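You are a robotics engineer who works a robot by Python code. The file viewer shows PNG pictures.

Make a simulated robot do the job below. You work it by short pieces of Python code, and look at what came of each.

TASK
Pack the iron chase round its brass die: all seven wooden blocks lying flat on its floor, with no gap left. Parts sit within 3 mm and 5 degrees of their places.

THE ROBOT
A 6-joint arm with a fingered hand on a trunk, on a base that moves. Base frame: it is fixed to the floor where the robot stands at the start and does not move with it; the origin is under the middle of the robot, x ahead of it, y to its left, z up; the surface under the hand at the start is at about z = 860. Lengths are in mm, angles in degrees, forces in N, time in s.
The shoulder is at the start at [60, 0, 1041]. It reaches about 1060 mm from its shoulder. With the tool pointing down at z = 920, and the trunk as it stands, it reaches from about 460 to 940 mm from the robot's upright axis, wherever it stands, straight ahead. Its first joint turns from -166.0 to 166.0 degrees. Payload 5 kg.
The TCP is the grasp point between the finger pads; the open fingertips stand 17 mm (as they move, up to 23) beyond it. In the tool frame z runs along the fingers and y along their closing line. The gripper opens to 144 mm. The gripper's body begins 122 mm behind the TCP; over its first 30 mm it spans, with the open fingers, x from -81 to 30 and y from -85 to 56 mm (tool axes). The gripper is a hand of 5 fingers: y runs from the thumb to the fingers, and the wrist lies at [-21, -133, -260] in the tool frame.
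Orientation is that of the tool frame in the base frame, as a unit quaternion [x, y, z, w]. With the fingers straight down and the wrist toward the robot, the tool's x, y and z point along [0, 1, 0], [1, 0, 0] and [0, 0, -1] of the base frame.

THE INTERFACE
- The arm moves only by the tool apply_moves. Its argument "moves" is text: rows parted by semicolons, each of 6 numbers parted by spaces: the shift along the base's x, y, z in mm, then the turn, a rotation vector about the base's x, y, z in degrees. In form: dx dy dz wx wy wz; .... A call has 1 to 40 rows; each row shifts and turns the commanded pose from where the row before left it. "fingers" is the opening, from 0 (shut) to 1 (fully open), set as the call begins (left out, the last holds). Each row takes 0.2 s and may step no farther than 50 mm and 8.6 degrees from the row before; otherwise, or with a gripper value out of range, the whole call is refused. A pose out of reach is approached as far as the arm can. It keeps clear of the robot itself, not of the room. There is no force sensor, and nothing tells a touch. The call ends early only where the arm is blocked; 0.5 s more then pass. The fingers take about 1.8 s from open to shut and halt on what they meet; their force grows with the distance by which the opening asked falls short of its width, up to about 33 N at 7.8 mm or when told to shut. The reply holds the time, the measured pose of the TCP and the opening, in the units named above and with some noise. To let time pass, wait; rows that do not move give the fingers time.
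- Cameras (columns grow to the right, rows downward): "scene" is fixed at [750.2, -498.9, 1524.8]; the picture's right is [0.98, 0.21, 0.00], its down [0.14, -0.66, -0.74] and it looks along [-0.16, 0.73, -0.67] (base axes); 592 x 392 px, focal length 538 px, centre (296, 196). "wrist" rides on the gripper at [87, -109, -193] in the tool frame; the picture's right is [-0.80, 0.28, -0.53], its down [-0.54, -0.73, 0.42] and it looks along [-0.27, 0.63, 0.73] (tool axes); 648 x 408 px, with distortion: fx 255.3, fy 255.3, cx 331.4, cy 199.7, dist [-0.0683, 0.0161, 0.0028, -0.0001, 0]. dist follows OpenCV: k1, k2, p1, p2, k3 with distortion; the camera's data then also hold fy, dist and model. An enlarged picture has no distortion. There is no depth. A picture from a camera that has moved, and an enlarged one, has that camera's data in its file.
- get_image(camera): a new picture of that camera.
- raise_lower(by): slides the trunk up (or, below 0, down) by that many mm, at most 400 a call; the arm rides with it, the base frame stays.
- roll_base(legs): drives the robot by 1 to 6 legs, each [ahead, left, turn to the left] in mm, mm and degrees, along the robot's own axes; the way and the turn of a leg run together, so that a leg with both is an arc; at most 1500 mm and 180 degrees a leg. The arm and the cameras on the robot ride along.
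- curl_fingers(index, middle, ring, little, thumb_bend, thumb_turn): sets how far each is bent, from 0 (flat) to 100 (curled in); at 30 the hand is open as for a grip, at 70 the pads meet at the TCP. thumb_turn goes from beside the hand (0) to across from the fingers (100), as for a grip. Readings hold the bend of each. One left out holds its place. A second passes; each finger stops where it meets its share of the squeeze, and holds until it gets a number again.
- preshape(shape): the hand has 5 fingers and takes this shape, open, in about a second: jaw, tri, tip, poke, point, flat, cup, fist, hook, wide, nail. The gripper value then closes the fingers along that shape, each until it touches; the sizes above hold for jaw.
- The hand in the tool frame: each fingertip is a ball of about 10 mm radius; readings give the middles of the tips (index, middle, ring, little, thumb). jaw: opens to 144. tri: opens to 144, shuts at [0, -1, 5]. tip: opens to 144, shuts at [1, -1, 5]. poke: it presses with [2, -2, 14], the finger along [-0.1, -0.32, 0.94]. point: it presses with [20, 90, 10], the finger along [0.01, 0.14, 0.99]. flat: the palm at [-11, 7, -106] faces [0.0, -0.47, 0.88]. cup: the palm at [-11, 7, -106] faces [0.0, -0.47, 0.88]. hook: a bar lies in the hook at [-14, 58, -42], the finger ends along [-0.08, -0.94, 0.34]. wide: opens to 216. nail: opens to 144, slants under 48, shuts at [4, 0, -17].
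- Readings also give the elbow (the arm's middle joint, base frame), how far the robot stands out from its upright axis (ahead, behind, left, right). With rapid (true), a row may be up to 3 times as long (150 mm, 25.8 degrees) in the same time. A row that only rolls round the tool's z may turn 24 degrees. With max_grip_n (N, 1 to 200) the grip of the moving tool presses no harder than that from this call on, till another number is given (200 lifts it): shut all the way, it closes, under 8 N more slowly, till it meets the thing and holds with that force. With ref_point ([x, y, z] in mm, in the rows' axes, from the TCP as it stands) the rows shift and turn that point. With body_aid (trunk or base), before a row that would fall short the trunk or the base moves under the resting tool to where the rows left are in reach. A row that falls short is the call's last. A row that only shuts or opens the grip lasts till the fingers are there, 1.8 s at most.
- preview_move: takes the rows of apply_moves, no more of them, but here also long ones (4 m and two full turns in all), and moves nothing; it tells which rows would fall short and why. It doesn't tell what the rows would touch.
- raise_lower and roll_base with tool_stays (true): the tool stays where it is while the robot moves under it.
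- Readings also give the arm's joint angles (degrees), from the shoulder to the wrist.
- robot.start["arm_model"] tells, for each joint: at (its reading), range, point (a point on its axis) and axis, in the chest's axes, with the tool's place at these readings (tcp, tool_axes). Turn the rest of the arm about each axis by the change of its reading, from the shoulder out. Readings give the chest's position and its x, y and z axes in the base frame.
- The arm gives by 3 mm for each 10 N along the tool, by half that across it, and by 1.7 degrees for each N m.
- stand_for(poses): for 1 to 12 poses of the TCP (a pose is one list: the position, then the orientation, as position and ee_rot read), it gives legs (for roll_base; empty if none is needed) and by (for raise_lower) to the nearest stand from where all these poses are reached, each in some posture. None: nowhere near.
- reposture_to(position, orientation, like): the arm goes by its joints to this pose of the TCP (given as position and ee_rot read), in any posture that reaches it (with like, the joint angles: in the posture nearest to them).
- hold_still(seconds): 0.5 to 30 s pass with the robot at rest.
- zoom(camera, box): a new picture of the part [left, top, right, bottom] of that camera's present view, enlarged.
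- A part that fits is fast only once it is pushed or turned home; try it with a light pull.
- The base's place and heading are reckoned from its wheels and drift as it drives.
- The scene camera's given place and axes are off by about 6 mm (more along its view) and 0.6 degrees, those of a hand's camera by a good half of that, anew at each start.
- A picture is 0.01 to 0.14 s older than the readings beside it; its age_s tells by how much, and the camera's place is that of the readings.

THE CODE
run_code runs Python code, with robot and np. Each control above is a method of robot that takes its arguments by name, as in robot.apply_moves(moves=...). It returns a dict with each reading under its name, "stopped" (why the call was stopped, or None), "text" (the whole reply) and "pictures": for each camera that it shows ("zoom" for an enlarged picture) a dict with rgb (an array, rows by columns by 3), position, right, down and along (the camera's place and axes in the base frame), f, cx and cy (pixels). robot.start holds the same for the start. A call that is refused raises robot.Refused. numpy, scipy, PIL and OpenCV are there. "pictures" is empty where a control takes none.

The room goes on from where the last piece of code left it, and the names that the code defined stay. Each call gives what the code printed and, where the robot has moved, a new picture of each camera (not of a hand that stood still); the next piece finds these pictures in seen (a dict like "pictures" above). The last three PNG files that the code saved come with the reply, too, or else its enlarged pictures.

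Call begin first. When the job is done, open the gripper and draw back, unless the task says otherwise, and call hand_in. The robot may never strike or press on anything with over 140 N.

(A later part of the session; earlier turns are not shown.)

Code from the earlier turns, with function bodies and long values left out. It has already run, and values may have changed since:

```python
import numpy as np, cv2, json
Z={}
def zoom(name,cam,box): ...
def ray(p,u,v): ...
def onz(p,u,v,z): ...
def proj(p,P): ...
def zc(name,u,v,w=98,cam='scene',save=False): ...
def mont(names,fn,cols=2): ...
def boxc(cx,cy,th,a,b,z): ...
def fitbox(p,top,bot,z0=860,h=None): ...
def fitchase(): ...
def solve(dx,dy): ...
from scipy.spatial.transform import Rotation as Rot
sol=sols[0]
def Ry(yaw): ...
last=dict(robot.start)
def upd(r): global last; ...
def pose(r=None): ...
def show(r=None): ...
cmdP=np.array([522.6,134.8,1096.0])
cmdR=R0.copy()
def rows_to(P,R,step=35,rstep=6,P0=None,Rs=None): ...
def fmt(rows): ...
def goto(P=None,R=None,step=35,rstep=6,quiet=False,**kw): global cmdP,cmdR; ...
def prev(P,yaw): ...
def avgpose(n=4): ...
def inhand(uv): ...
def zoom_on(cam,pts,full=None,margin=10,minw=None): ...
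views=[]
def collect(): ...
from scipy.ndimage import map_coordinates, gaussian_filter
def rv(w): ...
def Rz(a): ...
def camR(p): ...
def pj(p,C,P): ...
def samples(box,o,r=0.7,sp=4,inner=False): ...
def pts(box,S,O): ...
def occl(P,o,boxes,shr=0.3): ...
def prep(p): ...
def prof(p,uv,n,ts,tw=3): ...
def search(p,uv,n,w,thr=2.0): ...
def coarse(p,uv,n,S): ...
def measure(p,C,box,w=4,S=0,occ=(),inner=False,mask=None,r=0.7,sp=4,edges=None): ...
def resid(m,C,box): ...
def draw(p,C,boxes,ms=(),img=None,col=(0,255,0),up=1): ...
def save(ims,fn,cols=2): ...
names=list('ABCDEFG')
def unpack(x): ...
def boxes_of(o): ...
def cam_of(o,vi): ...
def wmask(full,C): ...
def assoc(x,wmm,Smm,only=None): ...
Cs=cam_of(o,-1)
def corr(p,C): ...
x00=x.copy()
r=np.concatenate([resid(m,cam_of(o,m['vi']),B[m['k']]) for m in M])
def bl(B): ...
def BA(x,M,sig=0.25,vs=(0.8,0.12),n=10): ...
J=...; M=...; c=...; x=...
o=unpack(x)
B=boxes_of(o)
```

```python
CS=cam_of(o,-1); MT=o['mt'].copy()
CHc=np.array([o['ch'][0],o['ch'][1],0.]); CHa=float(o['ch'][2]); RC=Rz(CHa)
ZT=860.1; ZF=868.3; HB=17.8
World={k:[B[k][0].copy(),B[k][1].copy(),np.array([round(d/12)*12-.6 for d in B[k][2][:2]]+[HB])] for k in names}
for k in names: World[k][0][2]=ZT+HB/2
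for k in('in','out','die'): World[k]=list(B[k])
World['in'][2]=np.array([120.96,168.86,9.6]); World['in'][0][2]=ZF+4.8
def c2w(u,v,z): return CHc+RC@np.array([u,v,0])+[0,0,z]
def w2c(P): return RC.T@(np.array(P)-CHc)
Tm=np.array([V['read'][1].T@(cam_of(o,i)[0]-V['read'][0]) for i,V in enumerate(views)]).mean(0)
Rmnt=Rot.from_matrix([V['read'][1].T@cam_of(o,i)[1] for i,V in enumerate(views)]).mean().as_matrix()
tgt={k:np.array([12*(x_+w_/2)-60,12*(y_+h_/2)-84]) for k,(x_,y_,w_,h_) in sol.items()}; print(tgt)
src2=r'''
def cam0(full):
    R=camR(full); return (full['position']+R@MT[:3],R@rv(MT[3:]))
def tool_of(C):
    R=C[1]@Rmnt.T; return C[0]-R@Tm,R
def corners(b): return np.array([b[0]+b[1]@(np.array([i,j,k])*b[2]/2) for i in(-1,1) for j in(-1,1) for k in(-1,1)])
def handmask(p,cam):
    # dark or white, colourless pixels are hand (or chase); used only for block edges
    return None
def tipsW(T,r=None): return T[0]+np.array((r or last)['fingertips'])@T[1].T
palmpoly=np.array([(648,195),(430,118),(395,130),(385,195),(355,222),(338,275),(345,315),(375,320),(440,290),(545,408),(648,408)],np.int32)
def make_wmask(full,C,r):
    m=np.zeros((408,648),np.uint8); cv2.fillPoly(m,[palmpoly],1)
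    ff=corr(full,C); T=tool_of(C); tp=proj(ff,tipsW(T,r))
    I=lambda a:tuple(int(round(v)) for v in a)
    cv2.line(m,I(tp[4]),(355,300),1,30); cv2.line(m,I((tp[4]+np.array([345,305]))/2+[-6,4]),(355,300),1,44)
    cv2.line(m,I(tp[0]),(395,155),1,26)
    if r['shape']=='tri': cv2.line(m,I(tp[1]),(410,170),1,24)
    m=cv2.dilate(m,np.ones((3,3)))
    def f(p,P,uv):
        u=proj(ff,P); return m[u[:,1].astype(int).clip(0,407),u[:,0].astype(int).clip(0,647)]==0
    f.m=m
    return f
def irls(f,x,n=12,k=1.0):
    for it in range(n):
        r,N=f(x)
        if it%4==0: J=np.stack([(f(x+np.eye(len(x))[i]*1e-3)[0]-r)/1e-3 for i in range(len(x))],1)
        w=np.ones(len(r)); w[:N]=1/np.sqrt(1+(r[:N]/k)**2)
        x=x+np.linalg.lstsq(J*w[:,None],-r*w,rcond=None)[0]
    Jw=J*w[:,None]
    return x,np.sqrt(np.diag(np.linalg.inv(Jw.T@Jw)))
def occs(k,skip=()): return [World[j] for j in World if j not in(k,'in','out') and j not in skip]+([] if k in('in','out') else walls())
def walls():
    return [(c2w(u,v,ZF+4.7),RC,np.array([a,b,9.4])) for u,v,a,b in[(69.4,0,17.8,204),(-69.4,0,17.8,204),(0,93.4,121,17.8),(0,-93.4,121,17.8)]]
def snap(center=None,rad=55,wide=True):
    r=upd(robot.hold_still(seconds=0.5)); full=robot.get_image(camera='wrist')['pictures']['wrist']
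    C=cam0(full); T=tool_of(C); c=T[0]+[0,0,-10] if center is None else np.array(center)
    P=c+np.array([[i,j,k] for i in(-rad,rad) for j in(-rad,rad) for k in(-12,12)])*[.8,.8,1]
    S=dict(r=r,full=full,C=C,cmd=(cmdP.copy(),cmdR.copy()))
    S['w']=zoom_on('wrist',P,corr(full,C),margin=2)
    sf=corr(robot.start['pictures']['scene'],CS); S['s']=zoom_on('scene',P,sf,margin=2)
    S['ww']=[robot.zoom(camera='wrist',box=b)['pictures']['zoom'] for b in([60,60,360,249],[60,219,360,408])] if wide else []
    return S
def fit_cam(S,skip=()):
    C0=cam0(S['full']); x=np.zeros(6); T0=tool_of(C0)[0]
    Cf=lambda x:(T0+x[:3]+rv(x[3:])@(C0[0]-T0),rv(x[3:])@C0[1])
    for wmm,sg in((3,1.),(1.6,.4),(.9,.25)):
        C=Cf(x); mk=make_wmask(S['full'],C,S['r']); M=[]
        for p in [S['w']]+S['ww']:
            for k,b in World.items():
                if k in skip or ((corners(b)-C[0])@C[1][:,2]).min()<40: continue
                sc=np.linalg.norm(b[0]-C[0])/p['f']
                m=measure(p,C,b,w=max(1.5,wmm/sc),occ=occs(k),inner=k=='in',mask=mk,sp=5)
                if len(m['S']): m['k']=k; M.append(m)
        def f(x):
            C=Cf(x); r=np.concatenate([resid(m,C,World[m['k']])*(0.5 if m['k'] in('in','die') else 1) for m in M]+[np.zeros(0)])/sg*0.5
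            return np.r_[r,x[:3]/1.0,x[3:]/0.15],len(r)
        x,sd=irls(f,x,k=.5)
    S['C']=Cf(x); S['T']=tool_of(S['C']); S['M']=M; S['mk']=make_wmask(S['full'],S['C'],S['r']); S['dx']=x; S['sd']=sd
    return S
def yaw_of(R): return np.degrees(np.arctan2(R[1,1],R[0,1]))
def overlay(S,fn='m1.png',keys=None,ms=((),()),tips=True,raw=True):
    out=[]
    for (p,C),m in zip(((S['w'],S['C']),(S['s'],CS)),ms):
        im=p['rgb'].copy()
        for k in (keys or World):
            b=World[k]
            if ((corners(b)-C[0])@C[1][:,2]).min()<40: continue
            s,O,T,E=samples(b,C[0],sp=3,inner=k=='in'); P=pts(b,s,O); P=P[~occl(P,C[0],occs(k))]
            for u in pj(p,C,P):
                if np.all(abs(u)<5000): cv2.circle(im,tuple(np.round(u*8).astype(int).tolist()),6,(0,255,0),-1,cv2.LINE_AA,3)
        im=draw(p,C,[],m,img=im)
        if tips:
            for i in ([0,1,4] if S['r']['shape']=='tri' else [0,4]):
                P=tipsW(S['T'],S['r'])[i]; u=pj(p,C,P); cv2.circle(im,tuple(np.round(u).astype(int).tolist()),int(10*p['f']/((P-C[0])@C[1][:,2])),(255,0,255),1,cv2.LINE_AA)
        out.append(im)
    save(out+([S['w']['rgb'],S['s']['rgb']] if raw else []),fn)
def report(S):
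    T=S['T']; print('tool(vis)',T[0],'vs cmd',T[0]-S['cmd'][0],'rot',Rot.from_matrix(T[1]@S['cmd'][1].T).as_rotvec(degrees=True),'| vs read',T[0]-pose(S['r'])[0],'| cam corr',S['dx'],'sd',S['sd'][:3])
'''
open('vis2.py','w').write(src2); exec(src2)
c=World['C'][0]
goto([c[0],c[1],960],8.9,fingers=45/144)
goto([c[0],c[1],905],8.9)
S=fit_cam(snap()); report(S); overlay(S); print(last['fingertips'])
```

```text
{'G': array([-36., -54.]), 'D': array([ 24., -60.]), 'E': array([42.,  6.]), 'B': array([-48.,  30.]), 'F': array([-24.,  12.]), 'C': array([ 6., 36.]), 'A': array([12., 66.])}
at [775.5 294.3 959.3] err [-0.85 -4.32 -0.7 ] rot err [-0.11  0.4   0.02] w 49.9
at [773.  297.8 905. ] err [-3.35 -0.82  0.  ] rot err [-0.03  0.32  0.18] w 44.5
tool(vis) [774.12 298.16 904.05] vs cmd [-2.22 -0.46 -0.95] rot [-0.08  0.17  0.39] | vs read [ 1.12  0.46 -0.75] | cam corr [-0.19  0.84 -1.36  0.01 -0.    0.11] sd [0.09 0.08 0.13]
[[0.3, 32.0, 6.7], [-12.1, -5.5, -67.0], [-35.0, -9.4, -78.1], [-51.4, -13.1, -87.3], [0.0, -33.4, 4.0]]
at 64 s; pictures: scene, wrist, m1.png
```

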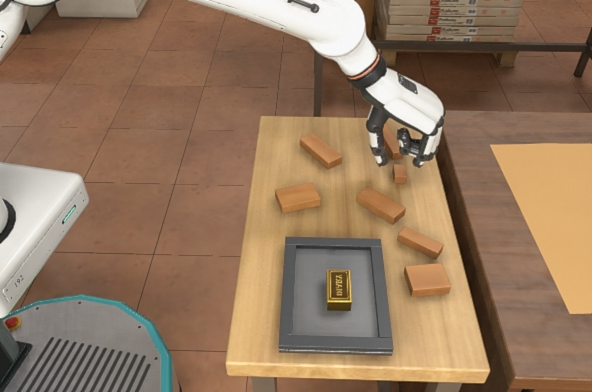

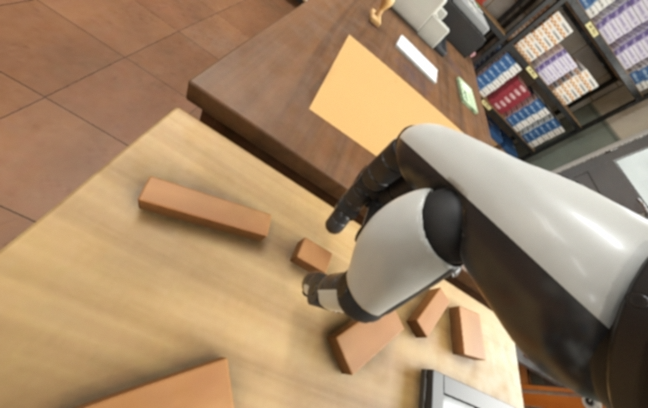

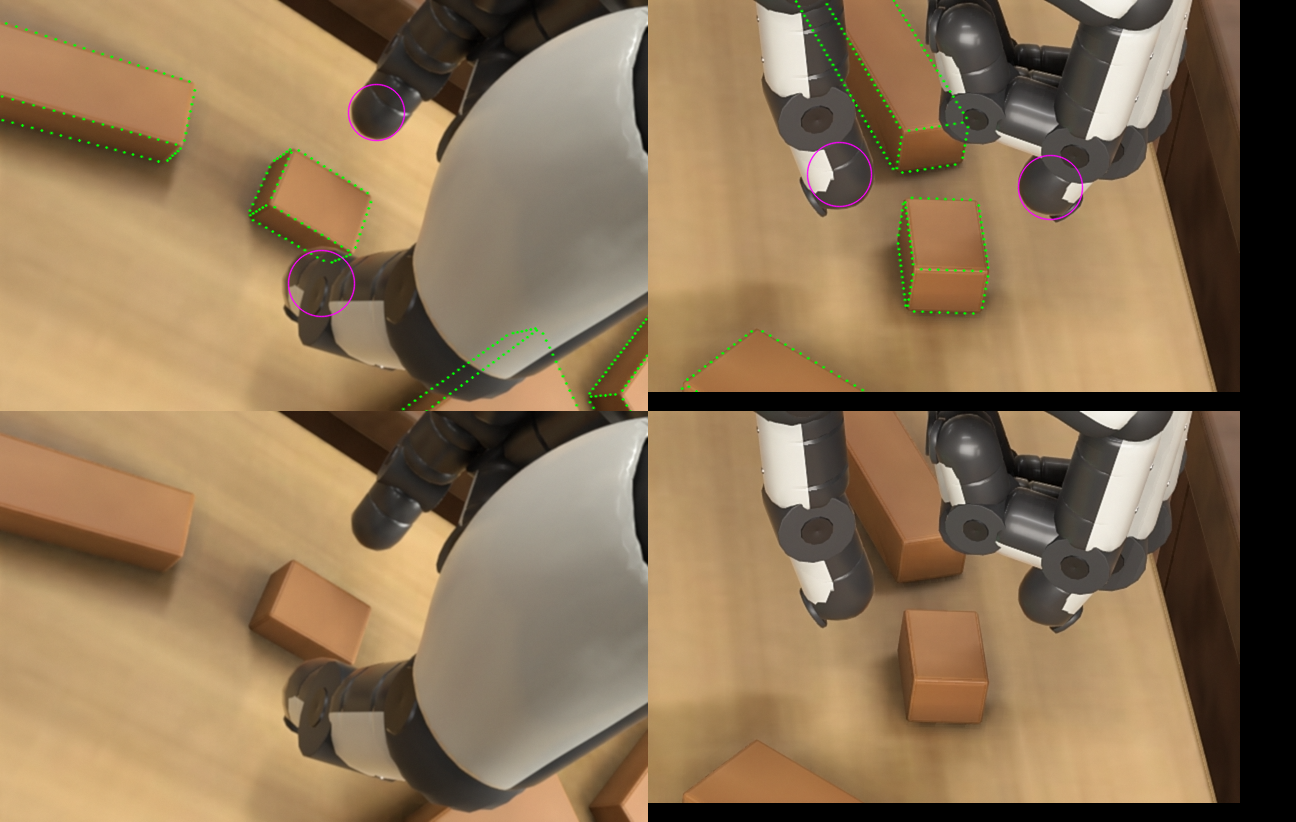

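```python
def rel(d=(0,0,0),w=(0,0,0),**kw): return goto(cmdP+np.array(d,float),rv(w)@cmdR,**kw)
for d in [(0,0,0),(2,0,0),(1,0,0),(-1,0,0),(-1,0,0),(0,1,0),(0,1,0),(0,-1,0),(0,-1,0),(0,0,-5),(0,0,-5)]:
    rel(d,quiet=True); S=fit_cam(snap()); print(d,cmdP,end=' '); report(S)
```

```text
(0, 0, 0) [776.35 298.62 905.  ] tool(vis) [774.14 298.17 904.13] vs cmd [-2.2  -0.45 -0.87] rot [-0.09  0.16  0.39] | vs read [ 1.04  0.47 -0.77] | cam corr [-0.29  0.86 -1.38  0.   -0.    0.11] sd [0.09 0.08 0.13]
(2, 0, 0) [778.35 298.62 905.  ] tool(vis) [776.36 298.3  903.7 ] vs cmd [-1.98 -0.32 -1.3 ] rot [-0.1   0.19  0.38] | vs read [-1.34  0.3  -1.5 ] | cam corr [ 0.09  1.37  0.23 -0.09  0.    0.17] sd [0.08 0.08 0.13]
(1, 0, 0) [779.35 298.62 905.  ] tool(vis) [778.18 298.34 903.83] vs cmd [-1.17 -0.28 -1.17] rot [-0.11  0.25  0.39] | vs read [-0.52  0.44 -1.87] | cam corr [ 1.21 -0.1  -0.11 -0.11 -0.04  0.13] sd [0.09 0.08 0.14]
(-1, 0, 0) [778.35 298.62 905.  ] tool(vis) [777.35 298.66 904.31] vs cmd [-1.    0.05 -0.69] rot [-0.11  0.15  0.39] | vs read [-1.25  0.76 -0.29] | cam corr [ 0.12  1.87  0.56 -0.04  0.01  0.18] sd [0.09 0.08 0.13]
(-1, 0, 0) [777.35 298.62 905.  ] tool(vis) [776.14 298.01 904.7 ] vs cmd [-1.21 -0.6  -0.3 ] rot [-0.14  0.25  0.39] | vs read [ 0.44 -0.09 -1.4 ] | cam corr [ 0.36  0.01 -0.29 -0.08 -0.01  0.14] sd [0.09 0.08 0.13]
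(0, 1, 0) [777.35 299.62 905.  ] tool(vis) [776.13 298.75 904.42] vs cmd [-1.22 -0.87 -0.58] rot [-0.1   0.24  0.38] | vs read [-0.17  1.65 -0.68] | cam corr [-0.09 -0.03  0.64 -0.15 -0.01  0.04] sd [0.09 0.07 0.13]
(0, 1, 0) [777.35 300.62 905.  ] tool(vis) [776.09 299.52 904.15] vs cmd [-1.26 -1.1  -0.85] rot [-0.1   0.19  0.39] | vs read [ 0.59  0.12 -1.45] | cam corr [ 1.1   1.11 -1.31 -0.04 -0.03  0.16] sd [0.09 0.08 0.13]
(0, -1, 0) [777.35 299.62 905.  ] tool(vis) [776.1  299.51 904.17] vs cmd [-1.25 -0.11 -0.83] rot [-0.1   0.18  0.39] | vs read [ 0.6   0.11 -1.43] | cam corr [ 1.1   1.09 -1.3  -0.05 -0.03  0.16] sd [0.09 0.08 0.13]
(0, -1, 0) [777.35 298.62 905.  ] tool(vis) [775.9  297.65 904.43] vs cmd [-1.45 -0.97 -0.57] rot [-0.15  0.21  0.39] | vs read [-0.5   1.55 -0.47] | cam corr [ 0.03  0.55  0.34 -0.04  0.02  0.16] sd [0.09 0.08 0.13]
(0, 0, -5) [777.35 298.62 900.  ] tool(vis) [776.33 298.24 899.65] vs cmd [-1.02 -0.38 -0.35] rot [-0.1   0.21  0.39] | vs read [ 0.33  0.94 -0.75] | cam corr [ 0.59  0.49 -0.52 -0.03 -0.02  0.1 ] sd [0.08 0.07 0.13]
(0, 0, -5) [777.35 298.62 895.  ] tool(vis) [776.   297.71 894.94] vs cmd [-1.35 -0.91 -0.06] rot [-0.13  0.32  0.37] | vs read [-0.6   0.91 -0.86] | cam corr [ 0.49  0.75  0.23 -0.03 -0.04  0.14] sd [0.08 0.07 0.13]
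at 74 s; pictures: scene, wrist, 260_zoom.png, 261_zoom.png, 262_zoom.png
```

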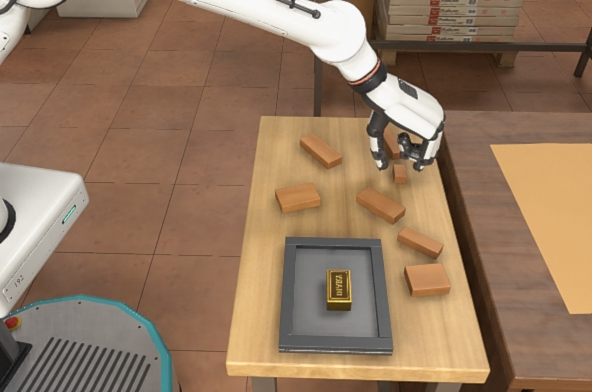

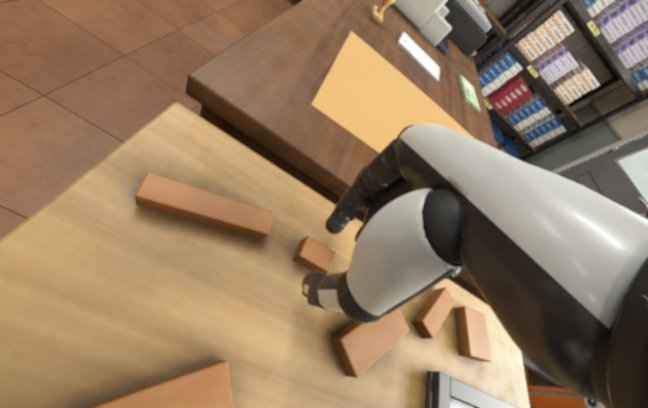

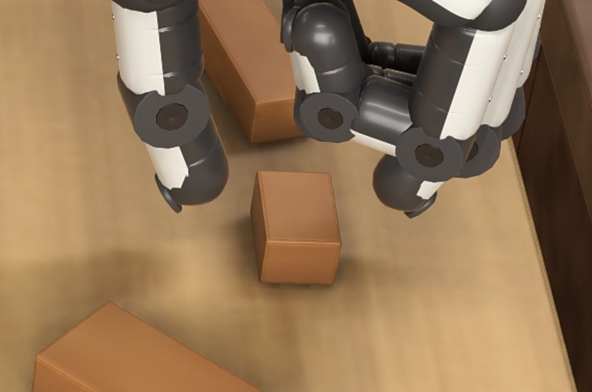

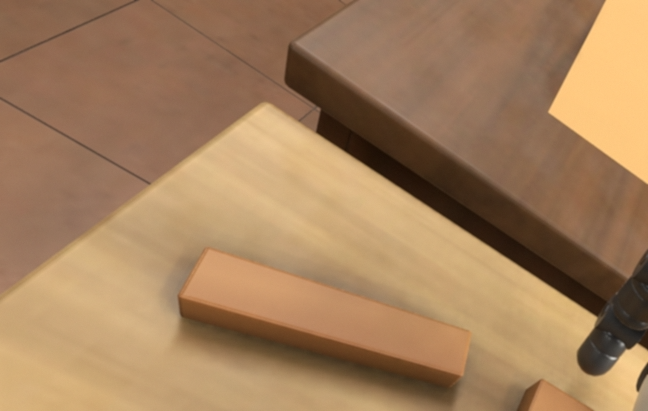

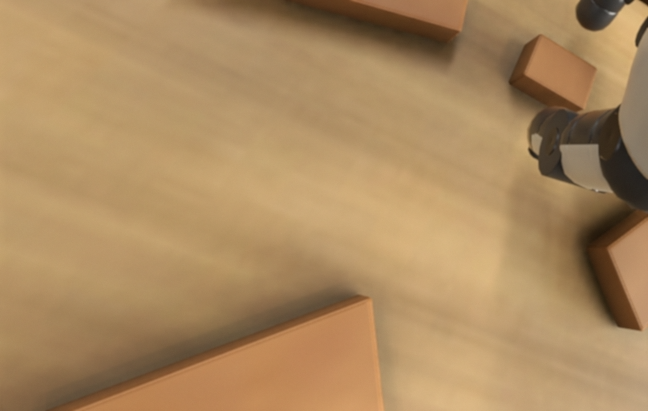

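```python
def servo(P,R=None,tol=0.5,n=3,skip=(),verbose=True):
    R=None if R is None else (Ry(R) if np.isscalar(R) else R)
    for i in range(n+1):
        S=fit_cam(snap(),skip); e=np.array(P)-S['T'][0]
        w=np.zeros(3) if R is None else Rot.from_matrix(R@S['T'][1].T).as_rotvec(degrees=True)
        if (abs(e).max()<tol and abs(w).max()<0.3) or i==n: break
        assert abs(e).max()<8 and abs(w).max()<2,(e,w)
        rel(e,w,quiet=True)
    if verbose: print('servo left',e,w,'iters',i)
    return S
rel((0,0,-10),quiet=True)
S=servo([c[0],c[1],884],8.9)
rel((0,0,-5.3),quiet=True)
S=fit_cam(snap()); report(S)
rel(fingers=0,max_grip_n=8)
S=fit_cam(snap(),skip=['C']); report(S); overlay(S); print(last['width'],last['fingertips'])
```

```text
servo left [ 0.11  0.26 -0.19] [0.05 0.21 0.11] iters 1
tool(vis) [777.34 298.96 879.01] vs cmd [-0.65 -0.17 -0.07] rot [-0.09 -0.04  0.29] | vs read [ 0.54  0.26 -0.59] | cam corr [ 0.86  0.7  -0.77 -0.02 -0.    0.18] sd [0.08 0.06 0.14]
at [776.7 298.7 879.5] err [-1.29 -0.44  0.41] rot err [-0.01  0.15  0.16] w 20.7
tool(vis) [777.26 298.83 878.86] vs cmd [-0.73 -0.31 -0.23] rot [-0.09  0.02  0.23] | vs read [ 0.46  0.13 -0.74] | cam corr [ 0.77  0.47 -0.94 -0.01  0.06  0.13] sd [0.09 0.09 0.16]
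19.1 [[1.6, 19.1, 6.1], [-11.4, -3.4, -81.6], [-35.4, -9.0, -90.7], [-52.6, -7.8, -99.3], [-0.1, -21.5, 3.8]]
at 80 s; pictures: scene, wrist, m1.png
```

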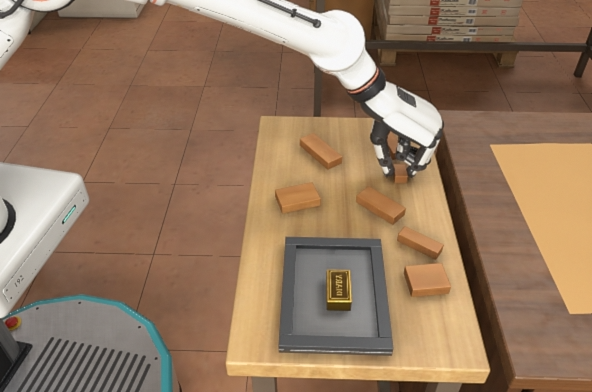

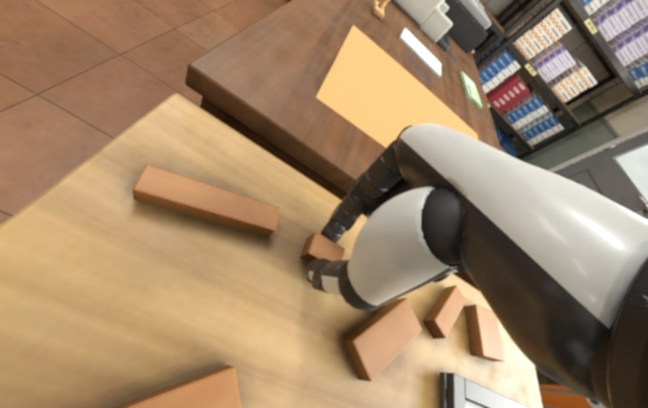

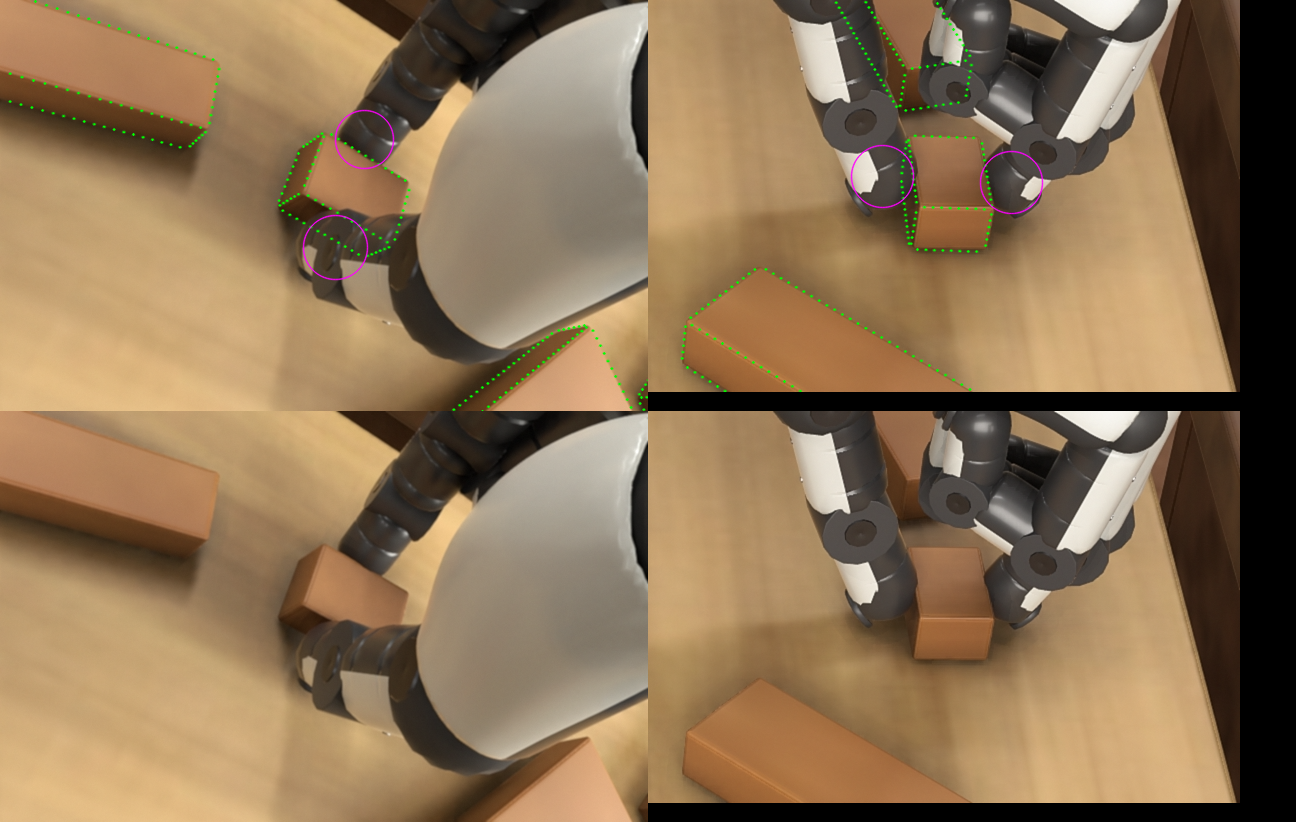

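```python
src3=r'''
def orange(p,uv):
    im=prep(p); c=np.stack([map_coordinates(im[...,i],[uv[:,1],uv[:,0]],order=1,mode='nearest') for i in range(3)],-1)
    return (c[:,0]>1.26*c[:,1])&(c[:,0]>45)&(c[:,0]>1.6*c[:,2])&(c[:,2]>0.18*c[:,0])
def gate(m,C,box):
    if len(m['S'])==0: return m
    p=m['p']; d=max(2.5,1.0/m['scale']); a=orange(p,m['uv']+m['n']*d); b=orange(p,m['uv']-m['n']*d)
    hull=cv2.convexHull(pj(p,C,corners(box)).astype(np.float32)); uv0=pj(p,C,pts(box,m['S'],m['O']))
    ia=np.array([cv2.pointPolygonTest(hull,(float(u[0]),float(u[1])),False)>0 for u in uv0+m['n']*d])
    ib=np.array([cv2.pointPolygonTest(hull,(float(u[0]),float(u[1])),False)>0 for u in uv0-m['n']*d])
    ok=(a|~ia)&(b|~ib)&(a|b)
    for k in('S','O','uv','n','E'): m[k]=m[k][ok]
    return m
def ballmask(S,C):
    tp=tipsW(S['T'],S['r'])[[0,1,4] if S['r']['shape']=='tri' else [0,4]]
    def f(p,P,uv):
        ok=np.ones(len(P),bool)
        for t in tp:
            D=C[0]-P; D/=np.linalg.norm(D,axis=1)[:,None]; a=t-P; s=(a*D).sum(1)
            ok&=~((np.linalg.norm(a-s[:,None]*D,axis=1)<11)&(s>-6))
        return ok
    return f
def fit_block(S,k,flat=None,sched=((3,1.),(1.8,.5),(1,.25),(.8,.2)),prior=(3,3),cams='ws'):
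    b0=[np.array(a) for a in World[k]]; x=np.zeros(6)
    if flat is not None:
        b0[0][2]=flat+HB/2; b0[1]=Rz(np.degrees(np.arctan2(b0[1][1,0],b0[1][0,0])))
    Bf=lambda x:(b0[0]+x[:3],rv(x[3:])@b0[1],b0[2])
    ps=np.r_[[prior[0]]*3,[prior[1]]*3].astype(float)
    if flat is not None: ps[2]=.05; ps[3:5]=.02
    bm=ballmask(S,S['C'])
    V=[(S['w'],S['C'],lambda p,P,uv:S['mk'](p,P,uv)&bm(p,P,uv))]*('w' in cams)+[(S['s'],CS,ballmask(S,CS))]*('s' in cams)
    for wmm,sg in sched:
        b=Bf(x); M=[]
        for p,C,mk in V:
            sc=np.linalg.norm(b[0]-C[0])/p['f']
            M.append(gate(measure(p,C,b,w=max(2,wmm/sc),occ=occs(k),mask=mk,sp=2.5),C,b))
        def f(x):
            b=Bf(x); r=np.concatenate([resid(m,v[1],b) for m,v in zip(M,V)])/sg*0.5
            return np.r_[r,x/ps],len(r)
        x,sd=irls(f,x,k=.5)
    World[k]=list(Bf(x)); S['bm']=[[m] for m in M] if len(M)==2 else ((),()); S['bsd']=sd
    S['bres']=[(len(m['S']),round(float(np.median(abs(resid(m,v[1],World[k])))),2) if len(m['S']) else None) for m,v in zip(M,V)]
    return World[k]
def blockstate(k):
    b=World[k]; P=w2c(b[0]); Rl=RC.T@b[1]; yaw=np.degrees(np.arctan2(Rl[1,0],Rl[0,0])); n=Rl[:,2]
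    return dict(u=P[0],v=P[1],zb=P[2]-HB/2-ZF,yaw=(yaw+45)%90-45,tu=np.degrees(np.arcsin(n[0])),tv=np.degrees(np.arcsin(n[1])))
def pstate(k,S=None):
    s=blockstate(k); print(k,'u %.2f v %.2f (d %.2f %.2f) bottom %.2f yaw %.2f lean u %.2f v %.2f'%(s['u'],s['v'],s['u']-tgt[k][0],s['v']-tgt[k][1],s['zb'],s['yaw'],s['tu'],s['tv']),*(('sd',S['bsd'],S['bres']) if S else ()))
HELD={}
def attach(S,k):
    T=S['T']; HELD.clear(); HELD[k]=(T[1].T@(World[k][0]-T[0]),T[1].T@World[k][1])
def carry(T):
    for k,(p,R) in HELD.items(): World[k][0]=T[0]+T[1]@p; World[k][1]=T[1]@R
def look(k,fn='m1.png',keys=None,rad=None,flat=None,**kw):
    rad=rad or max(45,World[k][2].max()*0.62)
    if HELD: carry((cmdP,cmdR))
    S=snap(center=World[k][0],rad=rad)
    if HELD: carry(tool_of(S['C']))
    fit_cam(S,skip=[k])
    if HELD: carry(S['T'])
    fit_block(S,k,flat=flat,**kw)
    if HELD:
        old=HELD[k]; attach(S,k); new=HELD[k]
        print('in hand',new[0],'slip',new[0]-old[0],Rot.from_matrix(new[1]@old[1].T).as_rotvec(degrees=True))
    pstate(k,S)
    if fn: overlay(S,fn,keys=keys or [k],ms=S['bm'],tips=False)
    return S
'''
open('vis3.py','w').write(src3); exec(src3)
fit_block(S,'C'); pstate('C',S); attach(S,'C')
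rel((0,0,8),step=4); rel((0,0,30),step=12)
S=look('C')
```

```text
C u 129.82 v 279.64 (d 123.82 243.64) bottom -8.00 yaw 0.71 lean u -0.00 v 0.85 sd [0.08 0.09 0.12 0.35 0.54 0.28] [(39, 0.09), (65, 0.1)]
at [777.1 298.2 887.4] err [-0.89 -0.94  0.31] rot err [ 0.01 -0.01  0.24] w 19.3
at [775.7 298.9 918.4] err [-2.29 -0.24  1.31] rot err [ 0.01 -0.01  0.24] w 19.3
in hand [ 0.25 -0.88  9.12] slip [ 0.28 -0.08 -0.54] [-0.2   0.53 -0.23]
C u 128.66 v 280.86 (d 122.66 244.86) bottom 30.76 yaw 0.92 lean u -0.05 v 0.26 sd [0.08 0.09 0.11 0.36 0.5  0.26] [(39, 0.06), (67, 0.07)]
at 83 s; pictures: scene, wrist, m1.png
```

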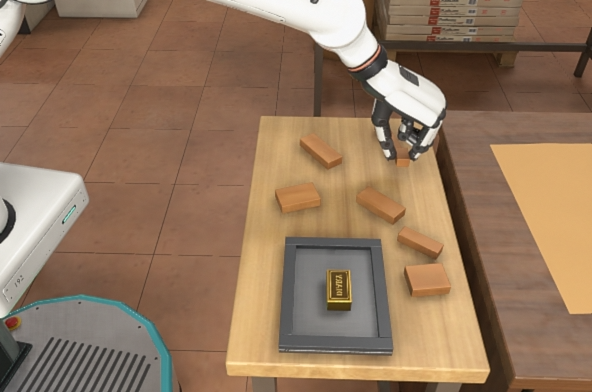

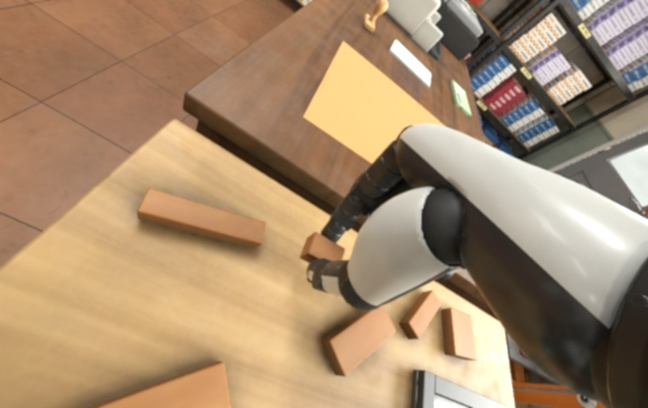

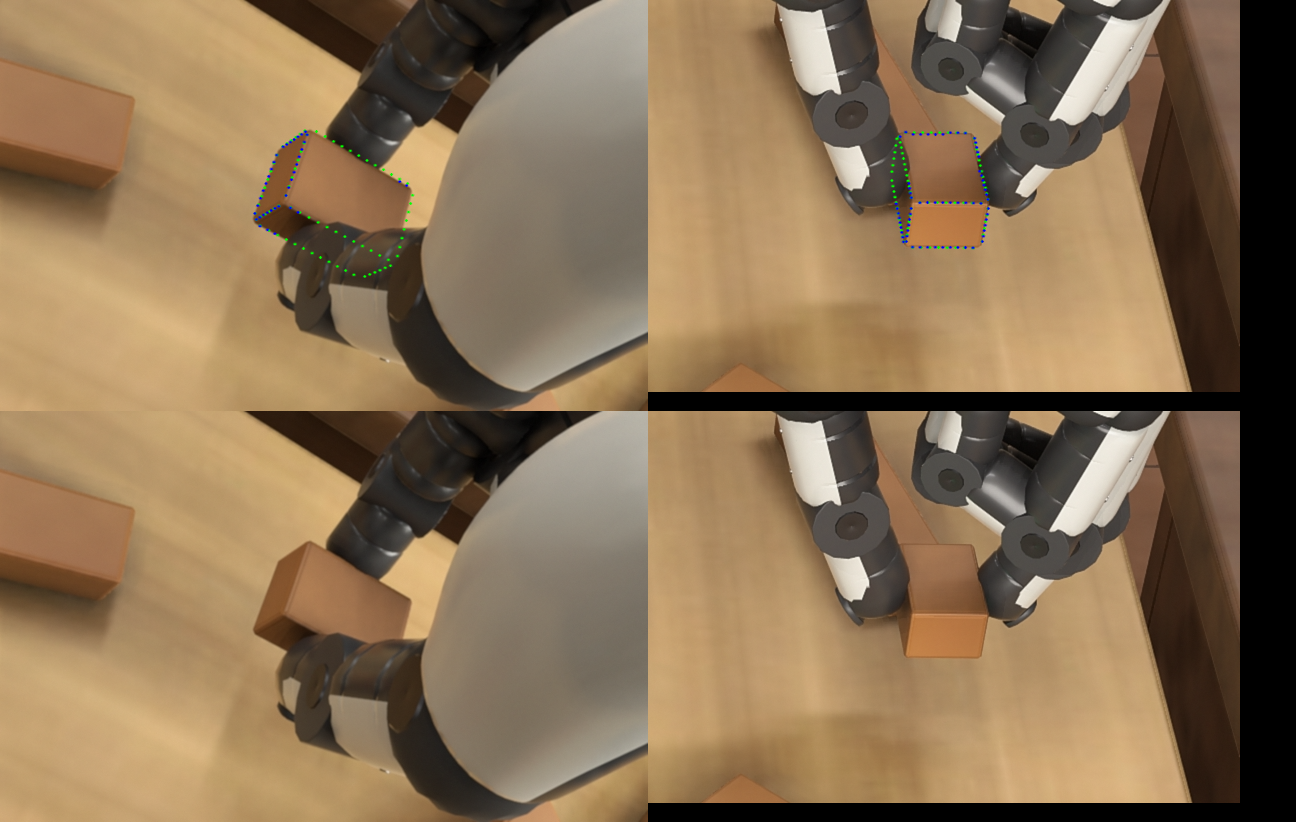

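```python
print(prev([730,295,880],-60))
goto([730,295,917],-60)
goto([730,295,890],step=10)
S=look('C',fn=None)
dz=World['C'][0][2]-HB/2-ZT; print(dz)
rel((0,0,-(dz-0.2)),step=3)
S=look('C')
```

```text
every row is in reach
fingertips at the last pose, as now bent (base frame): [[739.0, 279.0, 874.0], [717.0, 291.0, 963.0], [695.0, 283.0, 973.0], [679.0, 275.0, 980.0], [718.0, 313.0, 876.0]]
at [727.8 294.9 916.5] err [-2.2 -0.1 -0.5] rot err [ 0.03 -0.11 -0.09] w 20.8
at [727.5 294.4 889.3] err [-2.5 -0.6 -0.7] rot err [-0.03  0.11  0.02] w 20.8
in hand [ 0.46 -0.68  9.4 ] slip [0.21 0.2  0.29] [1.24 0.8  2.23]
C u 79.92 v 285.32 (d 73.92 249.32) bottom 3.66 yaw 20.15 lean u -0.03 v -1.30 sd [0.07 0.17 0.14 0.71 0.51 0.3 ] [(39, 0.06), (46, 0.16)]
11.864132953157878
at [728.5 295.5 878.8] err [-1.5   0.5   0.46] rot err [-0.03  0.11  0.02] w 19.6
in hand [ 0.02 -0.44  9.79] slip [-0.44  0.24  0.38] [-0.53 -0.43 -1.16]
C u 81.06 v 284.91 (d 75.06 248.91) bottom -8.12 yaw 21.28 lean u 0.11 v -0.75 sd [0.07 0.17 0.13 0.61 0.46 0.32] [(40, 0.05), (47, 0.15)]
at 89 s; pictures: scene, wrist, m1.png
```

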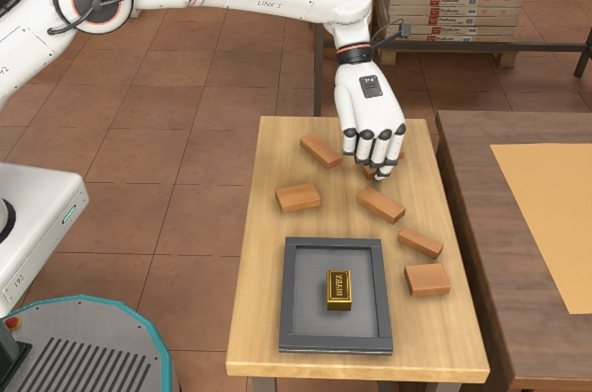

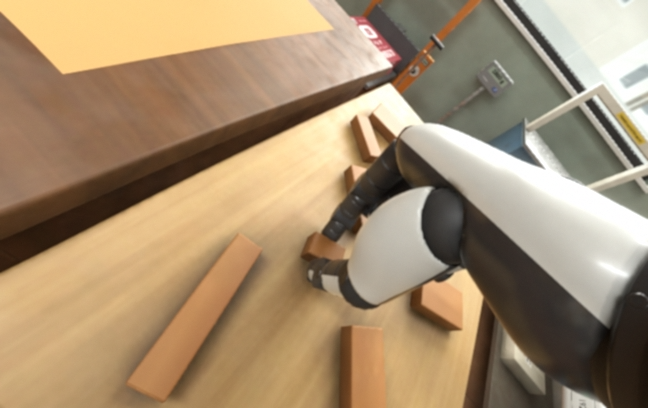

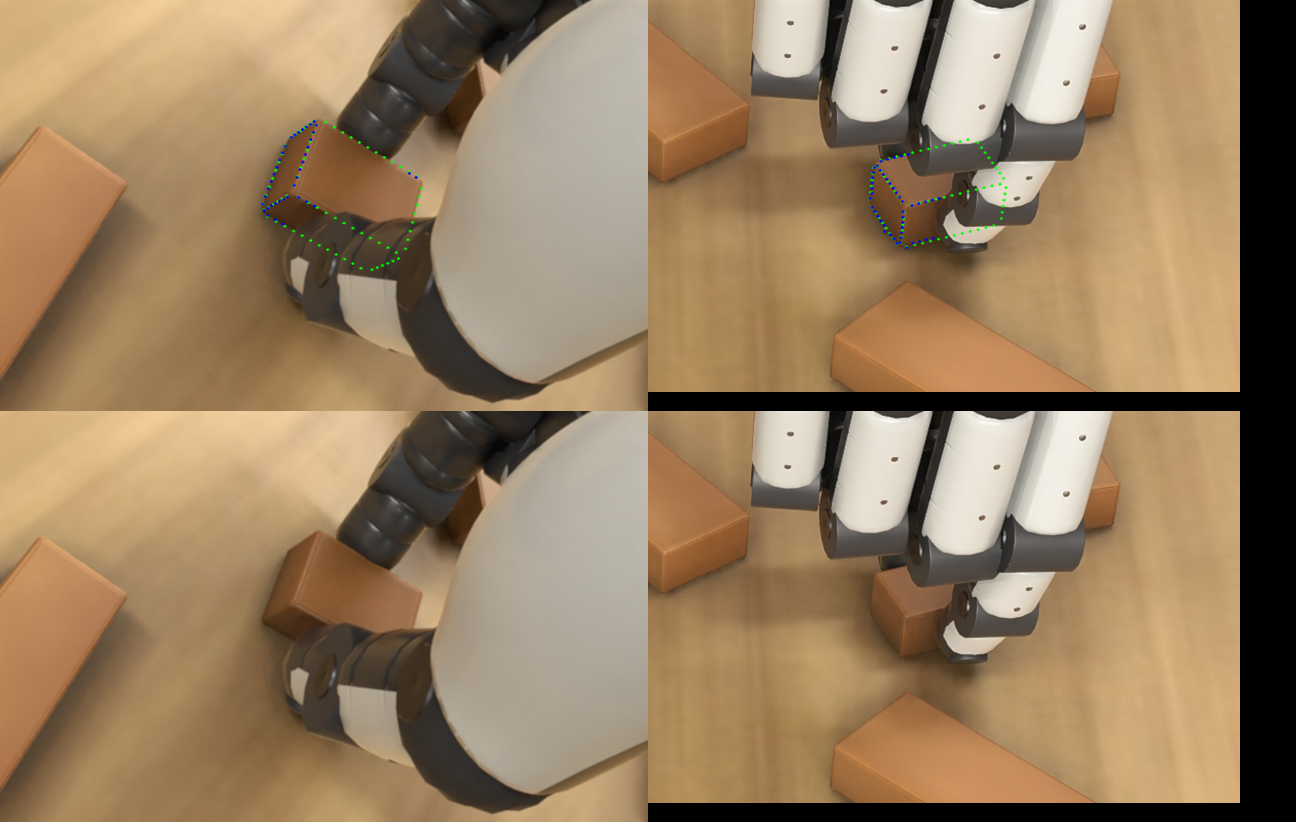

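```python
def opening(w,rows=4):
    r=upd(robot.apply_moves(moves=';'.join(['0 0 0 0 0 0']*rows),fingers=float(np.clip(w/144,0,1)))); print('opening',r['width'],[r['fingertips'][i] for i in(0,1,4)]); return r
opening(36); HELD.clear()
rel((0,0,15),step=5); rel((0,0,25),step=15)
def grasp_yaw(k,axis,hint):
    R=World[k][1]; a=np.degrees(np.arctan2(R[1,axis],R[0,axis])); return (a-hint+90)%180-90+hint
goto(None,31); opening(52)
S=look('C',flat=ZT)
y=grasp_yaw('C',1,30); print(y)
```

```text
opening 36.7 [[-0.1, 28.8, 6.4], [-11.9, -5.5, -67.1], [0.2, -29.7, 4.2]]
at [730.2 296.8 894.7] err [0.2  1.8  1.36] rot err [-0.03  0.11  0.02] w 36.7
at [729.  295.  918.6] err [-1.    0.    0.26] rot err [-0.03  0.11  0.02] w 36.7
at [730.2 294.4 919.2] err [ 0.2  -0.6   0.86] rot err [-0.27 -0.24  0.33] w 36.7
opening 49.9 [[-0.8, 35.0, 6.3], [-11.9, -5.5, -67.1], [0.3, -36.1, 3.9]]
C u 81.10 v 284.92 (d 75.10 248.92) bottom -8.19 yaw 21.40 lean u 0.00 v 0.00 sd [0.06 0.06 0.05 0.02 0.02 0.25] [(71, 0.08), (90, 0.14)]
31.52346185328372
at 98 s; pictures: scene, wrist, m1.png
```

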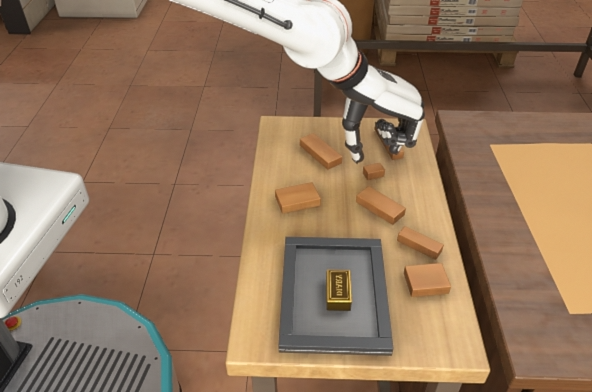

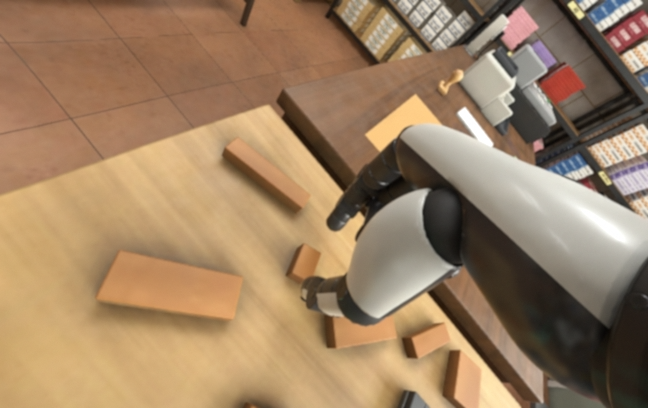

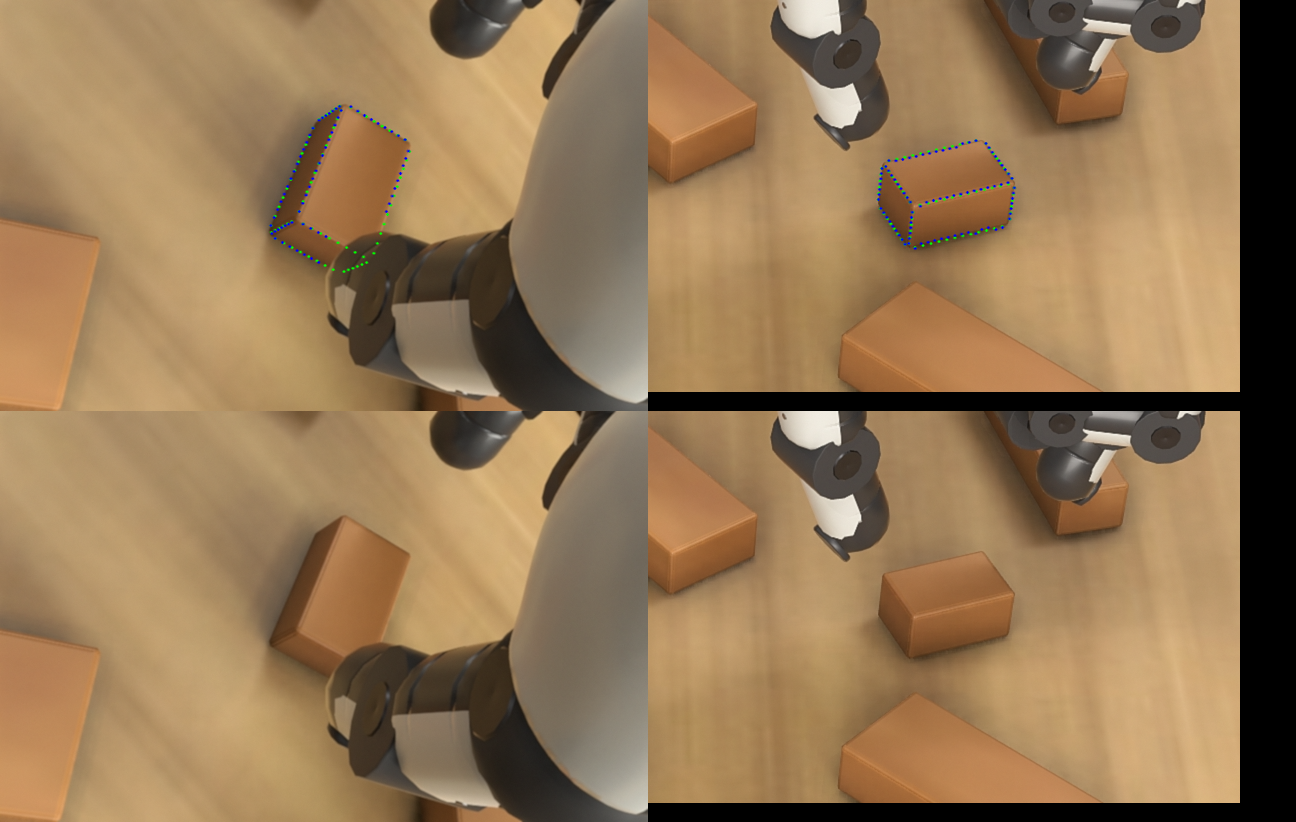

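```python
def pick(k,y,z=879,off=(0,0),force=8,lift=45):
    c=World[k][0]+Ry(y)@np.array([off[0],off[1]+0.6,0])
    goto([c[0],c[1],900],y,step=15,quiet=True)
    S=servo([c[0],c[1],900],y,tol=0.8,n=2)
    rel((0,0,z+4-900),step=5,quiet=True)
    S=servo([c[0],c[1],z+4],y,tol=0.5,n=2)
    rel((0,0,z-S['T'][0][2]),step=2,quiet=True)
    S=fit_cam(snap()); report(S)
    rel(fingers=0,max_grip_n=force); upd(robot.hold_still(seconds=0.7))
    S=look(k,fn=None); attach(S,k); print('grip',last['width'],last['fingertips'])
    rel((0,0,8),step=3,quiet=True); rel((0,0,lift-8),step=12,quiet=True)
    return look(k)
S=pick('C',y)
```

```text
servo left [ 0.11  0.18 -0.32] [ 0.16 -0.13 -0.22] iters 1
servo left [ 0.38  0.19 -0.24] [ 0.2  -0.15 -0.18] iters 0
tool(vis) [727.54 294.43 879.21] vs cmd [-2.1  -0.35  0.12] rot [-0.39  0.26  0.37] | vs read [-1.16  1.03 -0.49] | cam corr [0.54 0.1  0.14 0.   0.14 0.08] sd [0.07 0.06 0.13]
at [728.6 293.4 879.6] err [-1.04 -1.38  0.51] rot err [-0.43  0.11  0.26] w 31.6
C u 79.94 v 284.32 (d 73.94 248.32) bottom -7.80 yaw 21.62 lean u 0.51 v 1.23 sd [0.09 0.09 0.1  0.44 0.45 0.31] [(47, 0.19), (67, 0.09)]
grip 28.8 [[0.5, 24.9, 5.9], [-11.8, -3.6, -84.2], [-34.9, -7.8, -93.3], [-52.0, -8.1, -100.6], [0.3, -27.5, 3.5]]
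in hand [ 0.63 -0.76  9.79] slip [ 0.02 -0.07 -0.04] [-0.13  0.21  0.4 ]
C u 81.35 v 284.25 (d 75.35 248.25) bottom 37.56 yaw 21.33 lean u 0.45 v 0.85 sd [0.09 0.08 0.09 0.41 0.43 0.29] [(48, 0.14), (68, 0.13)]
at 109 s; pictures: scene, wrist, m1.png
```

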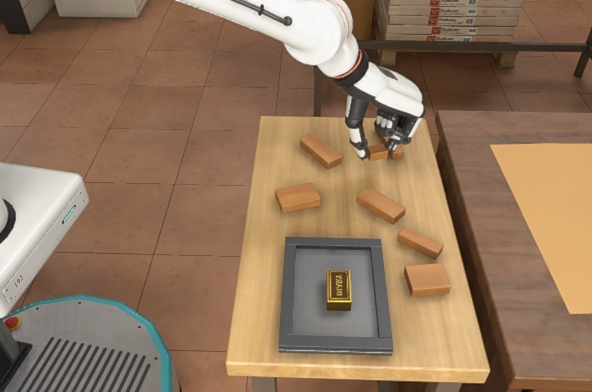

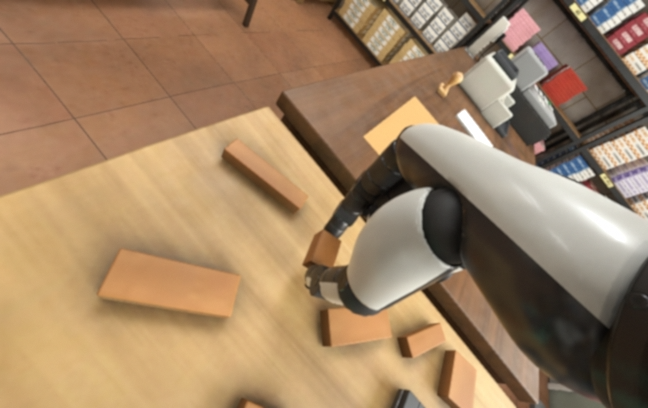

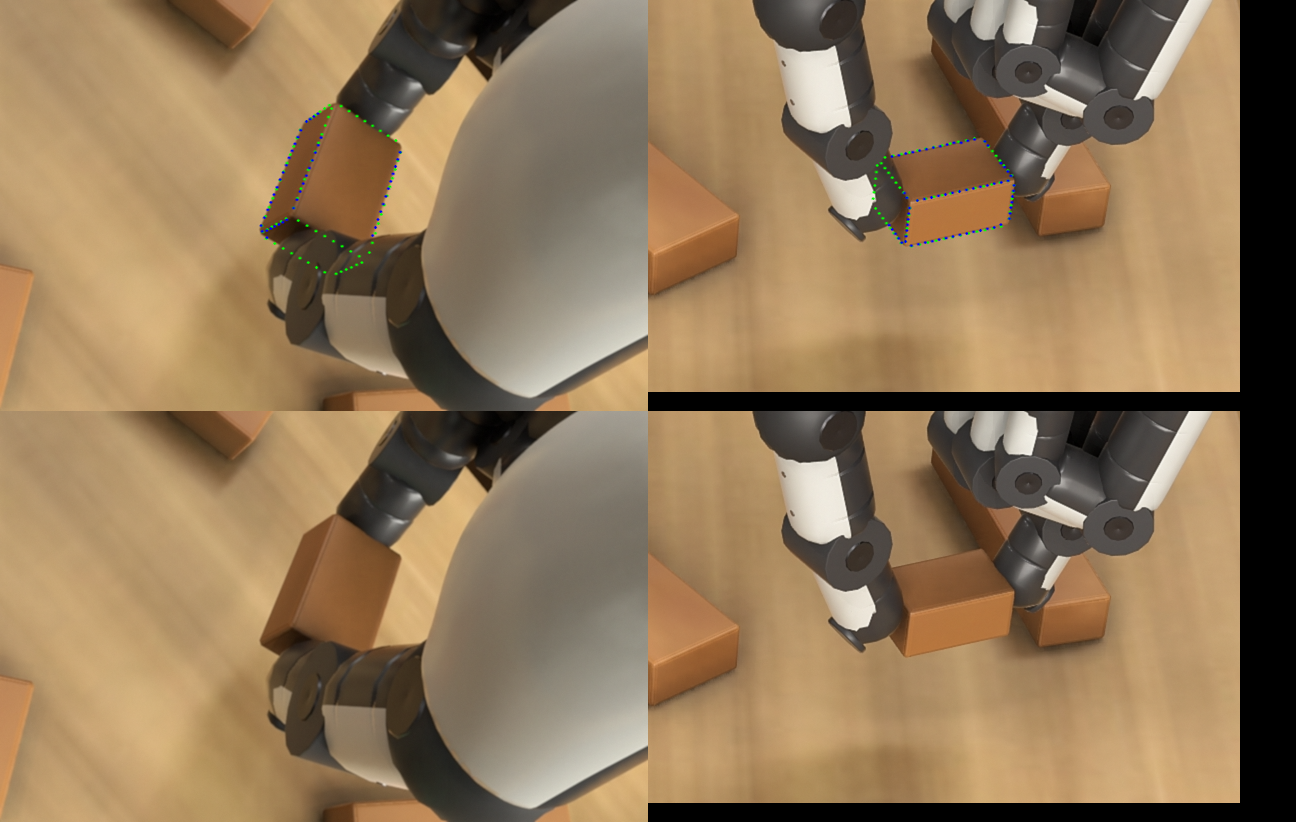

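```python
def blockR_for(k,psi):
    # level block orientation, square to the chase, that puts the tool yaw nearest psi
    best=None
    for q in range(4):
        Rb=RC@Rz(90*q); Rt=Rb@HELD[k][1].T; e=abs((yaw_of(Rt)-psi+180)%360-180)
        if best is None or e<best[0]: best=(e,Rb)
    return best[1]
def bgoto(k,u,v,zb,psi,**kw):
    Rb=blockR_for(k,psi); Rt=Rb@HELD[k][1].T; P=c2w(u,v,ZF+zb+HB/2)-Rt@HELD[k][0]
    ext=np.abs(RC.T@Rb)@World[k][2]; assert np.allclose(np.round(ext[:2]/12),sol[k][2:]),ext
    return goto(P,Rt,**kw)
def bservo(k,u,v,zb,tol=0.3,rtol=0.35,n=3,level=True,S=None,fn='m1.png',yaw=0):
    for i in range(n+1):
        if i or S is None: S=look(k,fn=None)
        Rb=Rz(yaw)@blockR_for(k,yaw_of(cmdR)); b=World[k]
        e=c2w(u,v,ZF+zb+HB/2)-b[0]; w=Rot.from_matrix(Rb@b[1].T).as_rotvec(degrees=True)
        if not level: w[:2]=0
        if (abs(e[:2]).max()<tol and abs(e[2])<0.7 and abs(w[2])<rtol and abs(w[:2]).max()<0.7) or i==n: break
        assert abs(e).max()<8 and abs(w).max()<5,(e,w)
        d=S['T'][0]-b[0]; rel(e+rv(w)@d-d,w,quiet=True)
    if fn: overlay(S,fn,keys=[k],ms=S['bm'],tips=False)
    return S
def crel(du=0,dv=0,dz=0,**kw): return rel(RC@np.array([du,dv,dz]),quiet=True,**kw)
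bgoto('C',6.1,37.5,45,10)
bgoto('C',6.1,37.5,28,10,step=8)
S=bservo('C',6.1,37.5,28,tol=.5,rtol=.6)
```

```text
at [699.   37.9 929.9] err [ 0.94 -0.05 -2.09] rot err [ 0.17 -0.14  0.44] w 30.9
at [698.3  35.5 915.6] err [ 0.24 -2.45  0.61] rot err [-0.09  0.09  0.12] w 30.9
in hand [ 0.91 -0.61  9.34] slip [ 0.27  0.15 -0.45] [0.38 0.36 0.11]
C u 5.77 v 36.92 (d -0.23 0.92) bottom 27.46 yaw -0.06 lean u 0.25 v -0.14 sd [0.11 0.07 0.11 0.43 0.58 0.3 ] [(48, 0.07), (40, 0.05)]
in hand [ 0.94 -0.63  9.29] slip [ 0.04 -0.01 -0.05] [0.06 0.01 0.07]
C u 5.88 v 37.03 (d -0.12 1.03) bottom 28.46 yaw -0.11 lean u 0.31 v -0.20 sd [0.11 0.07 0.11 0.42 0.59 0.29] [(48, 0.06), (40, 0.05)]
at 114 s; pictures: scene, wrist, m1.png
```

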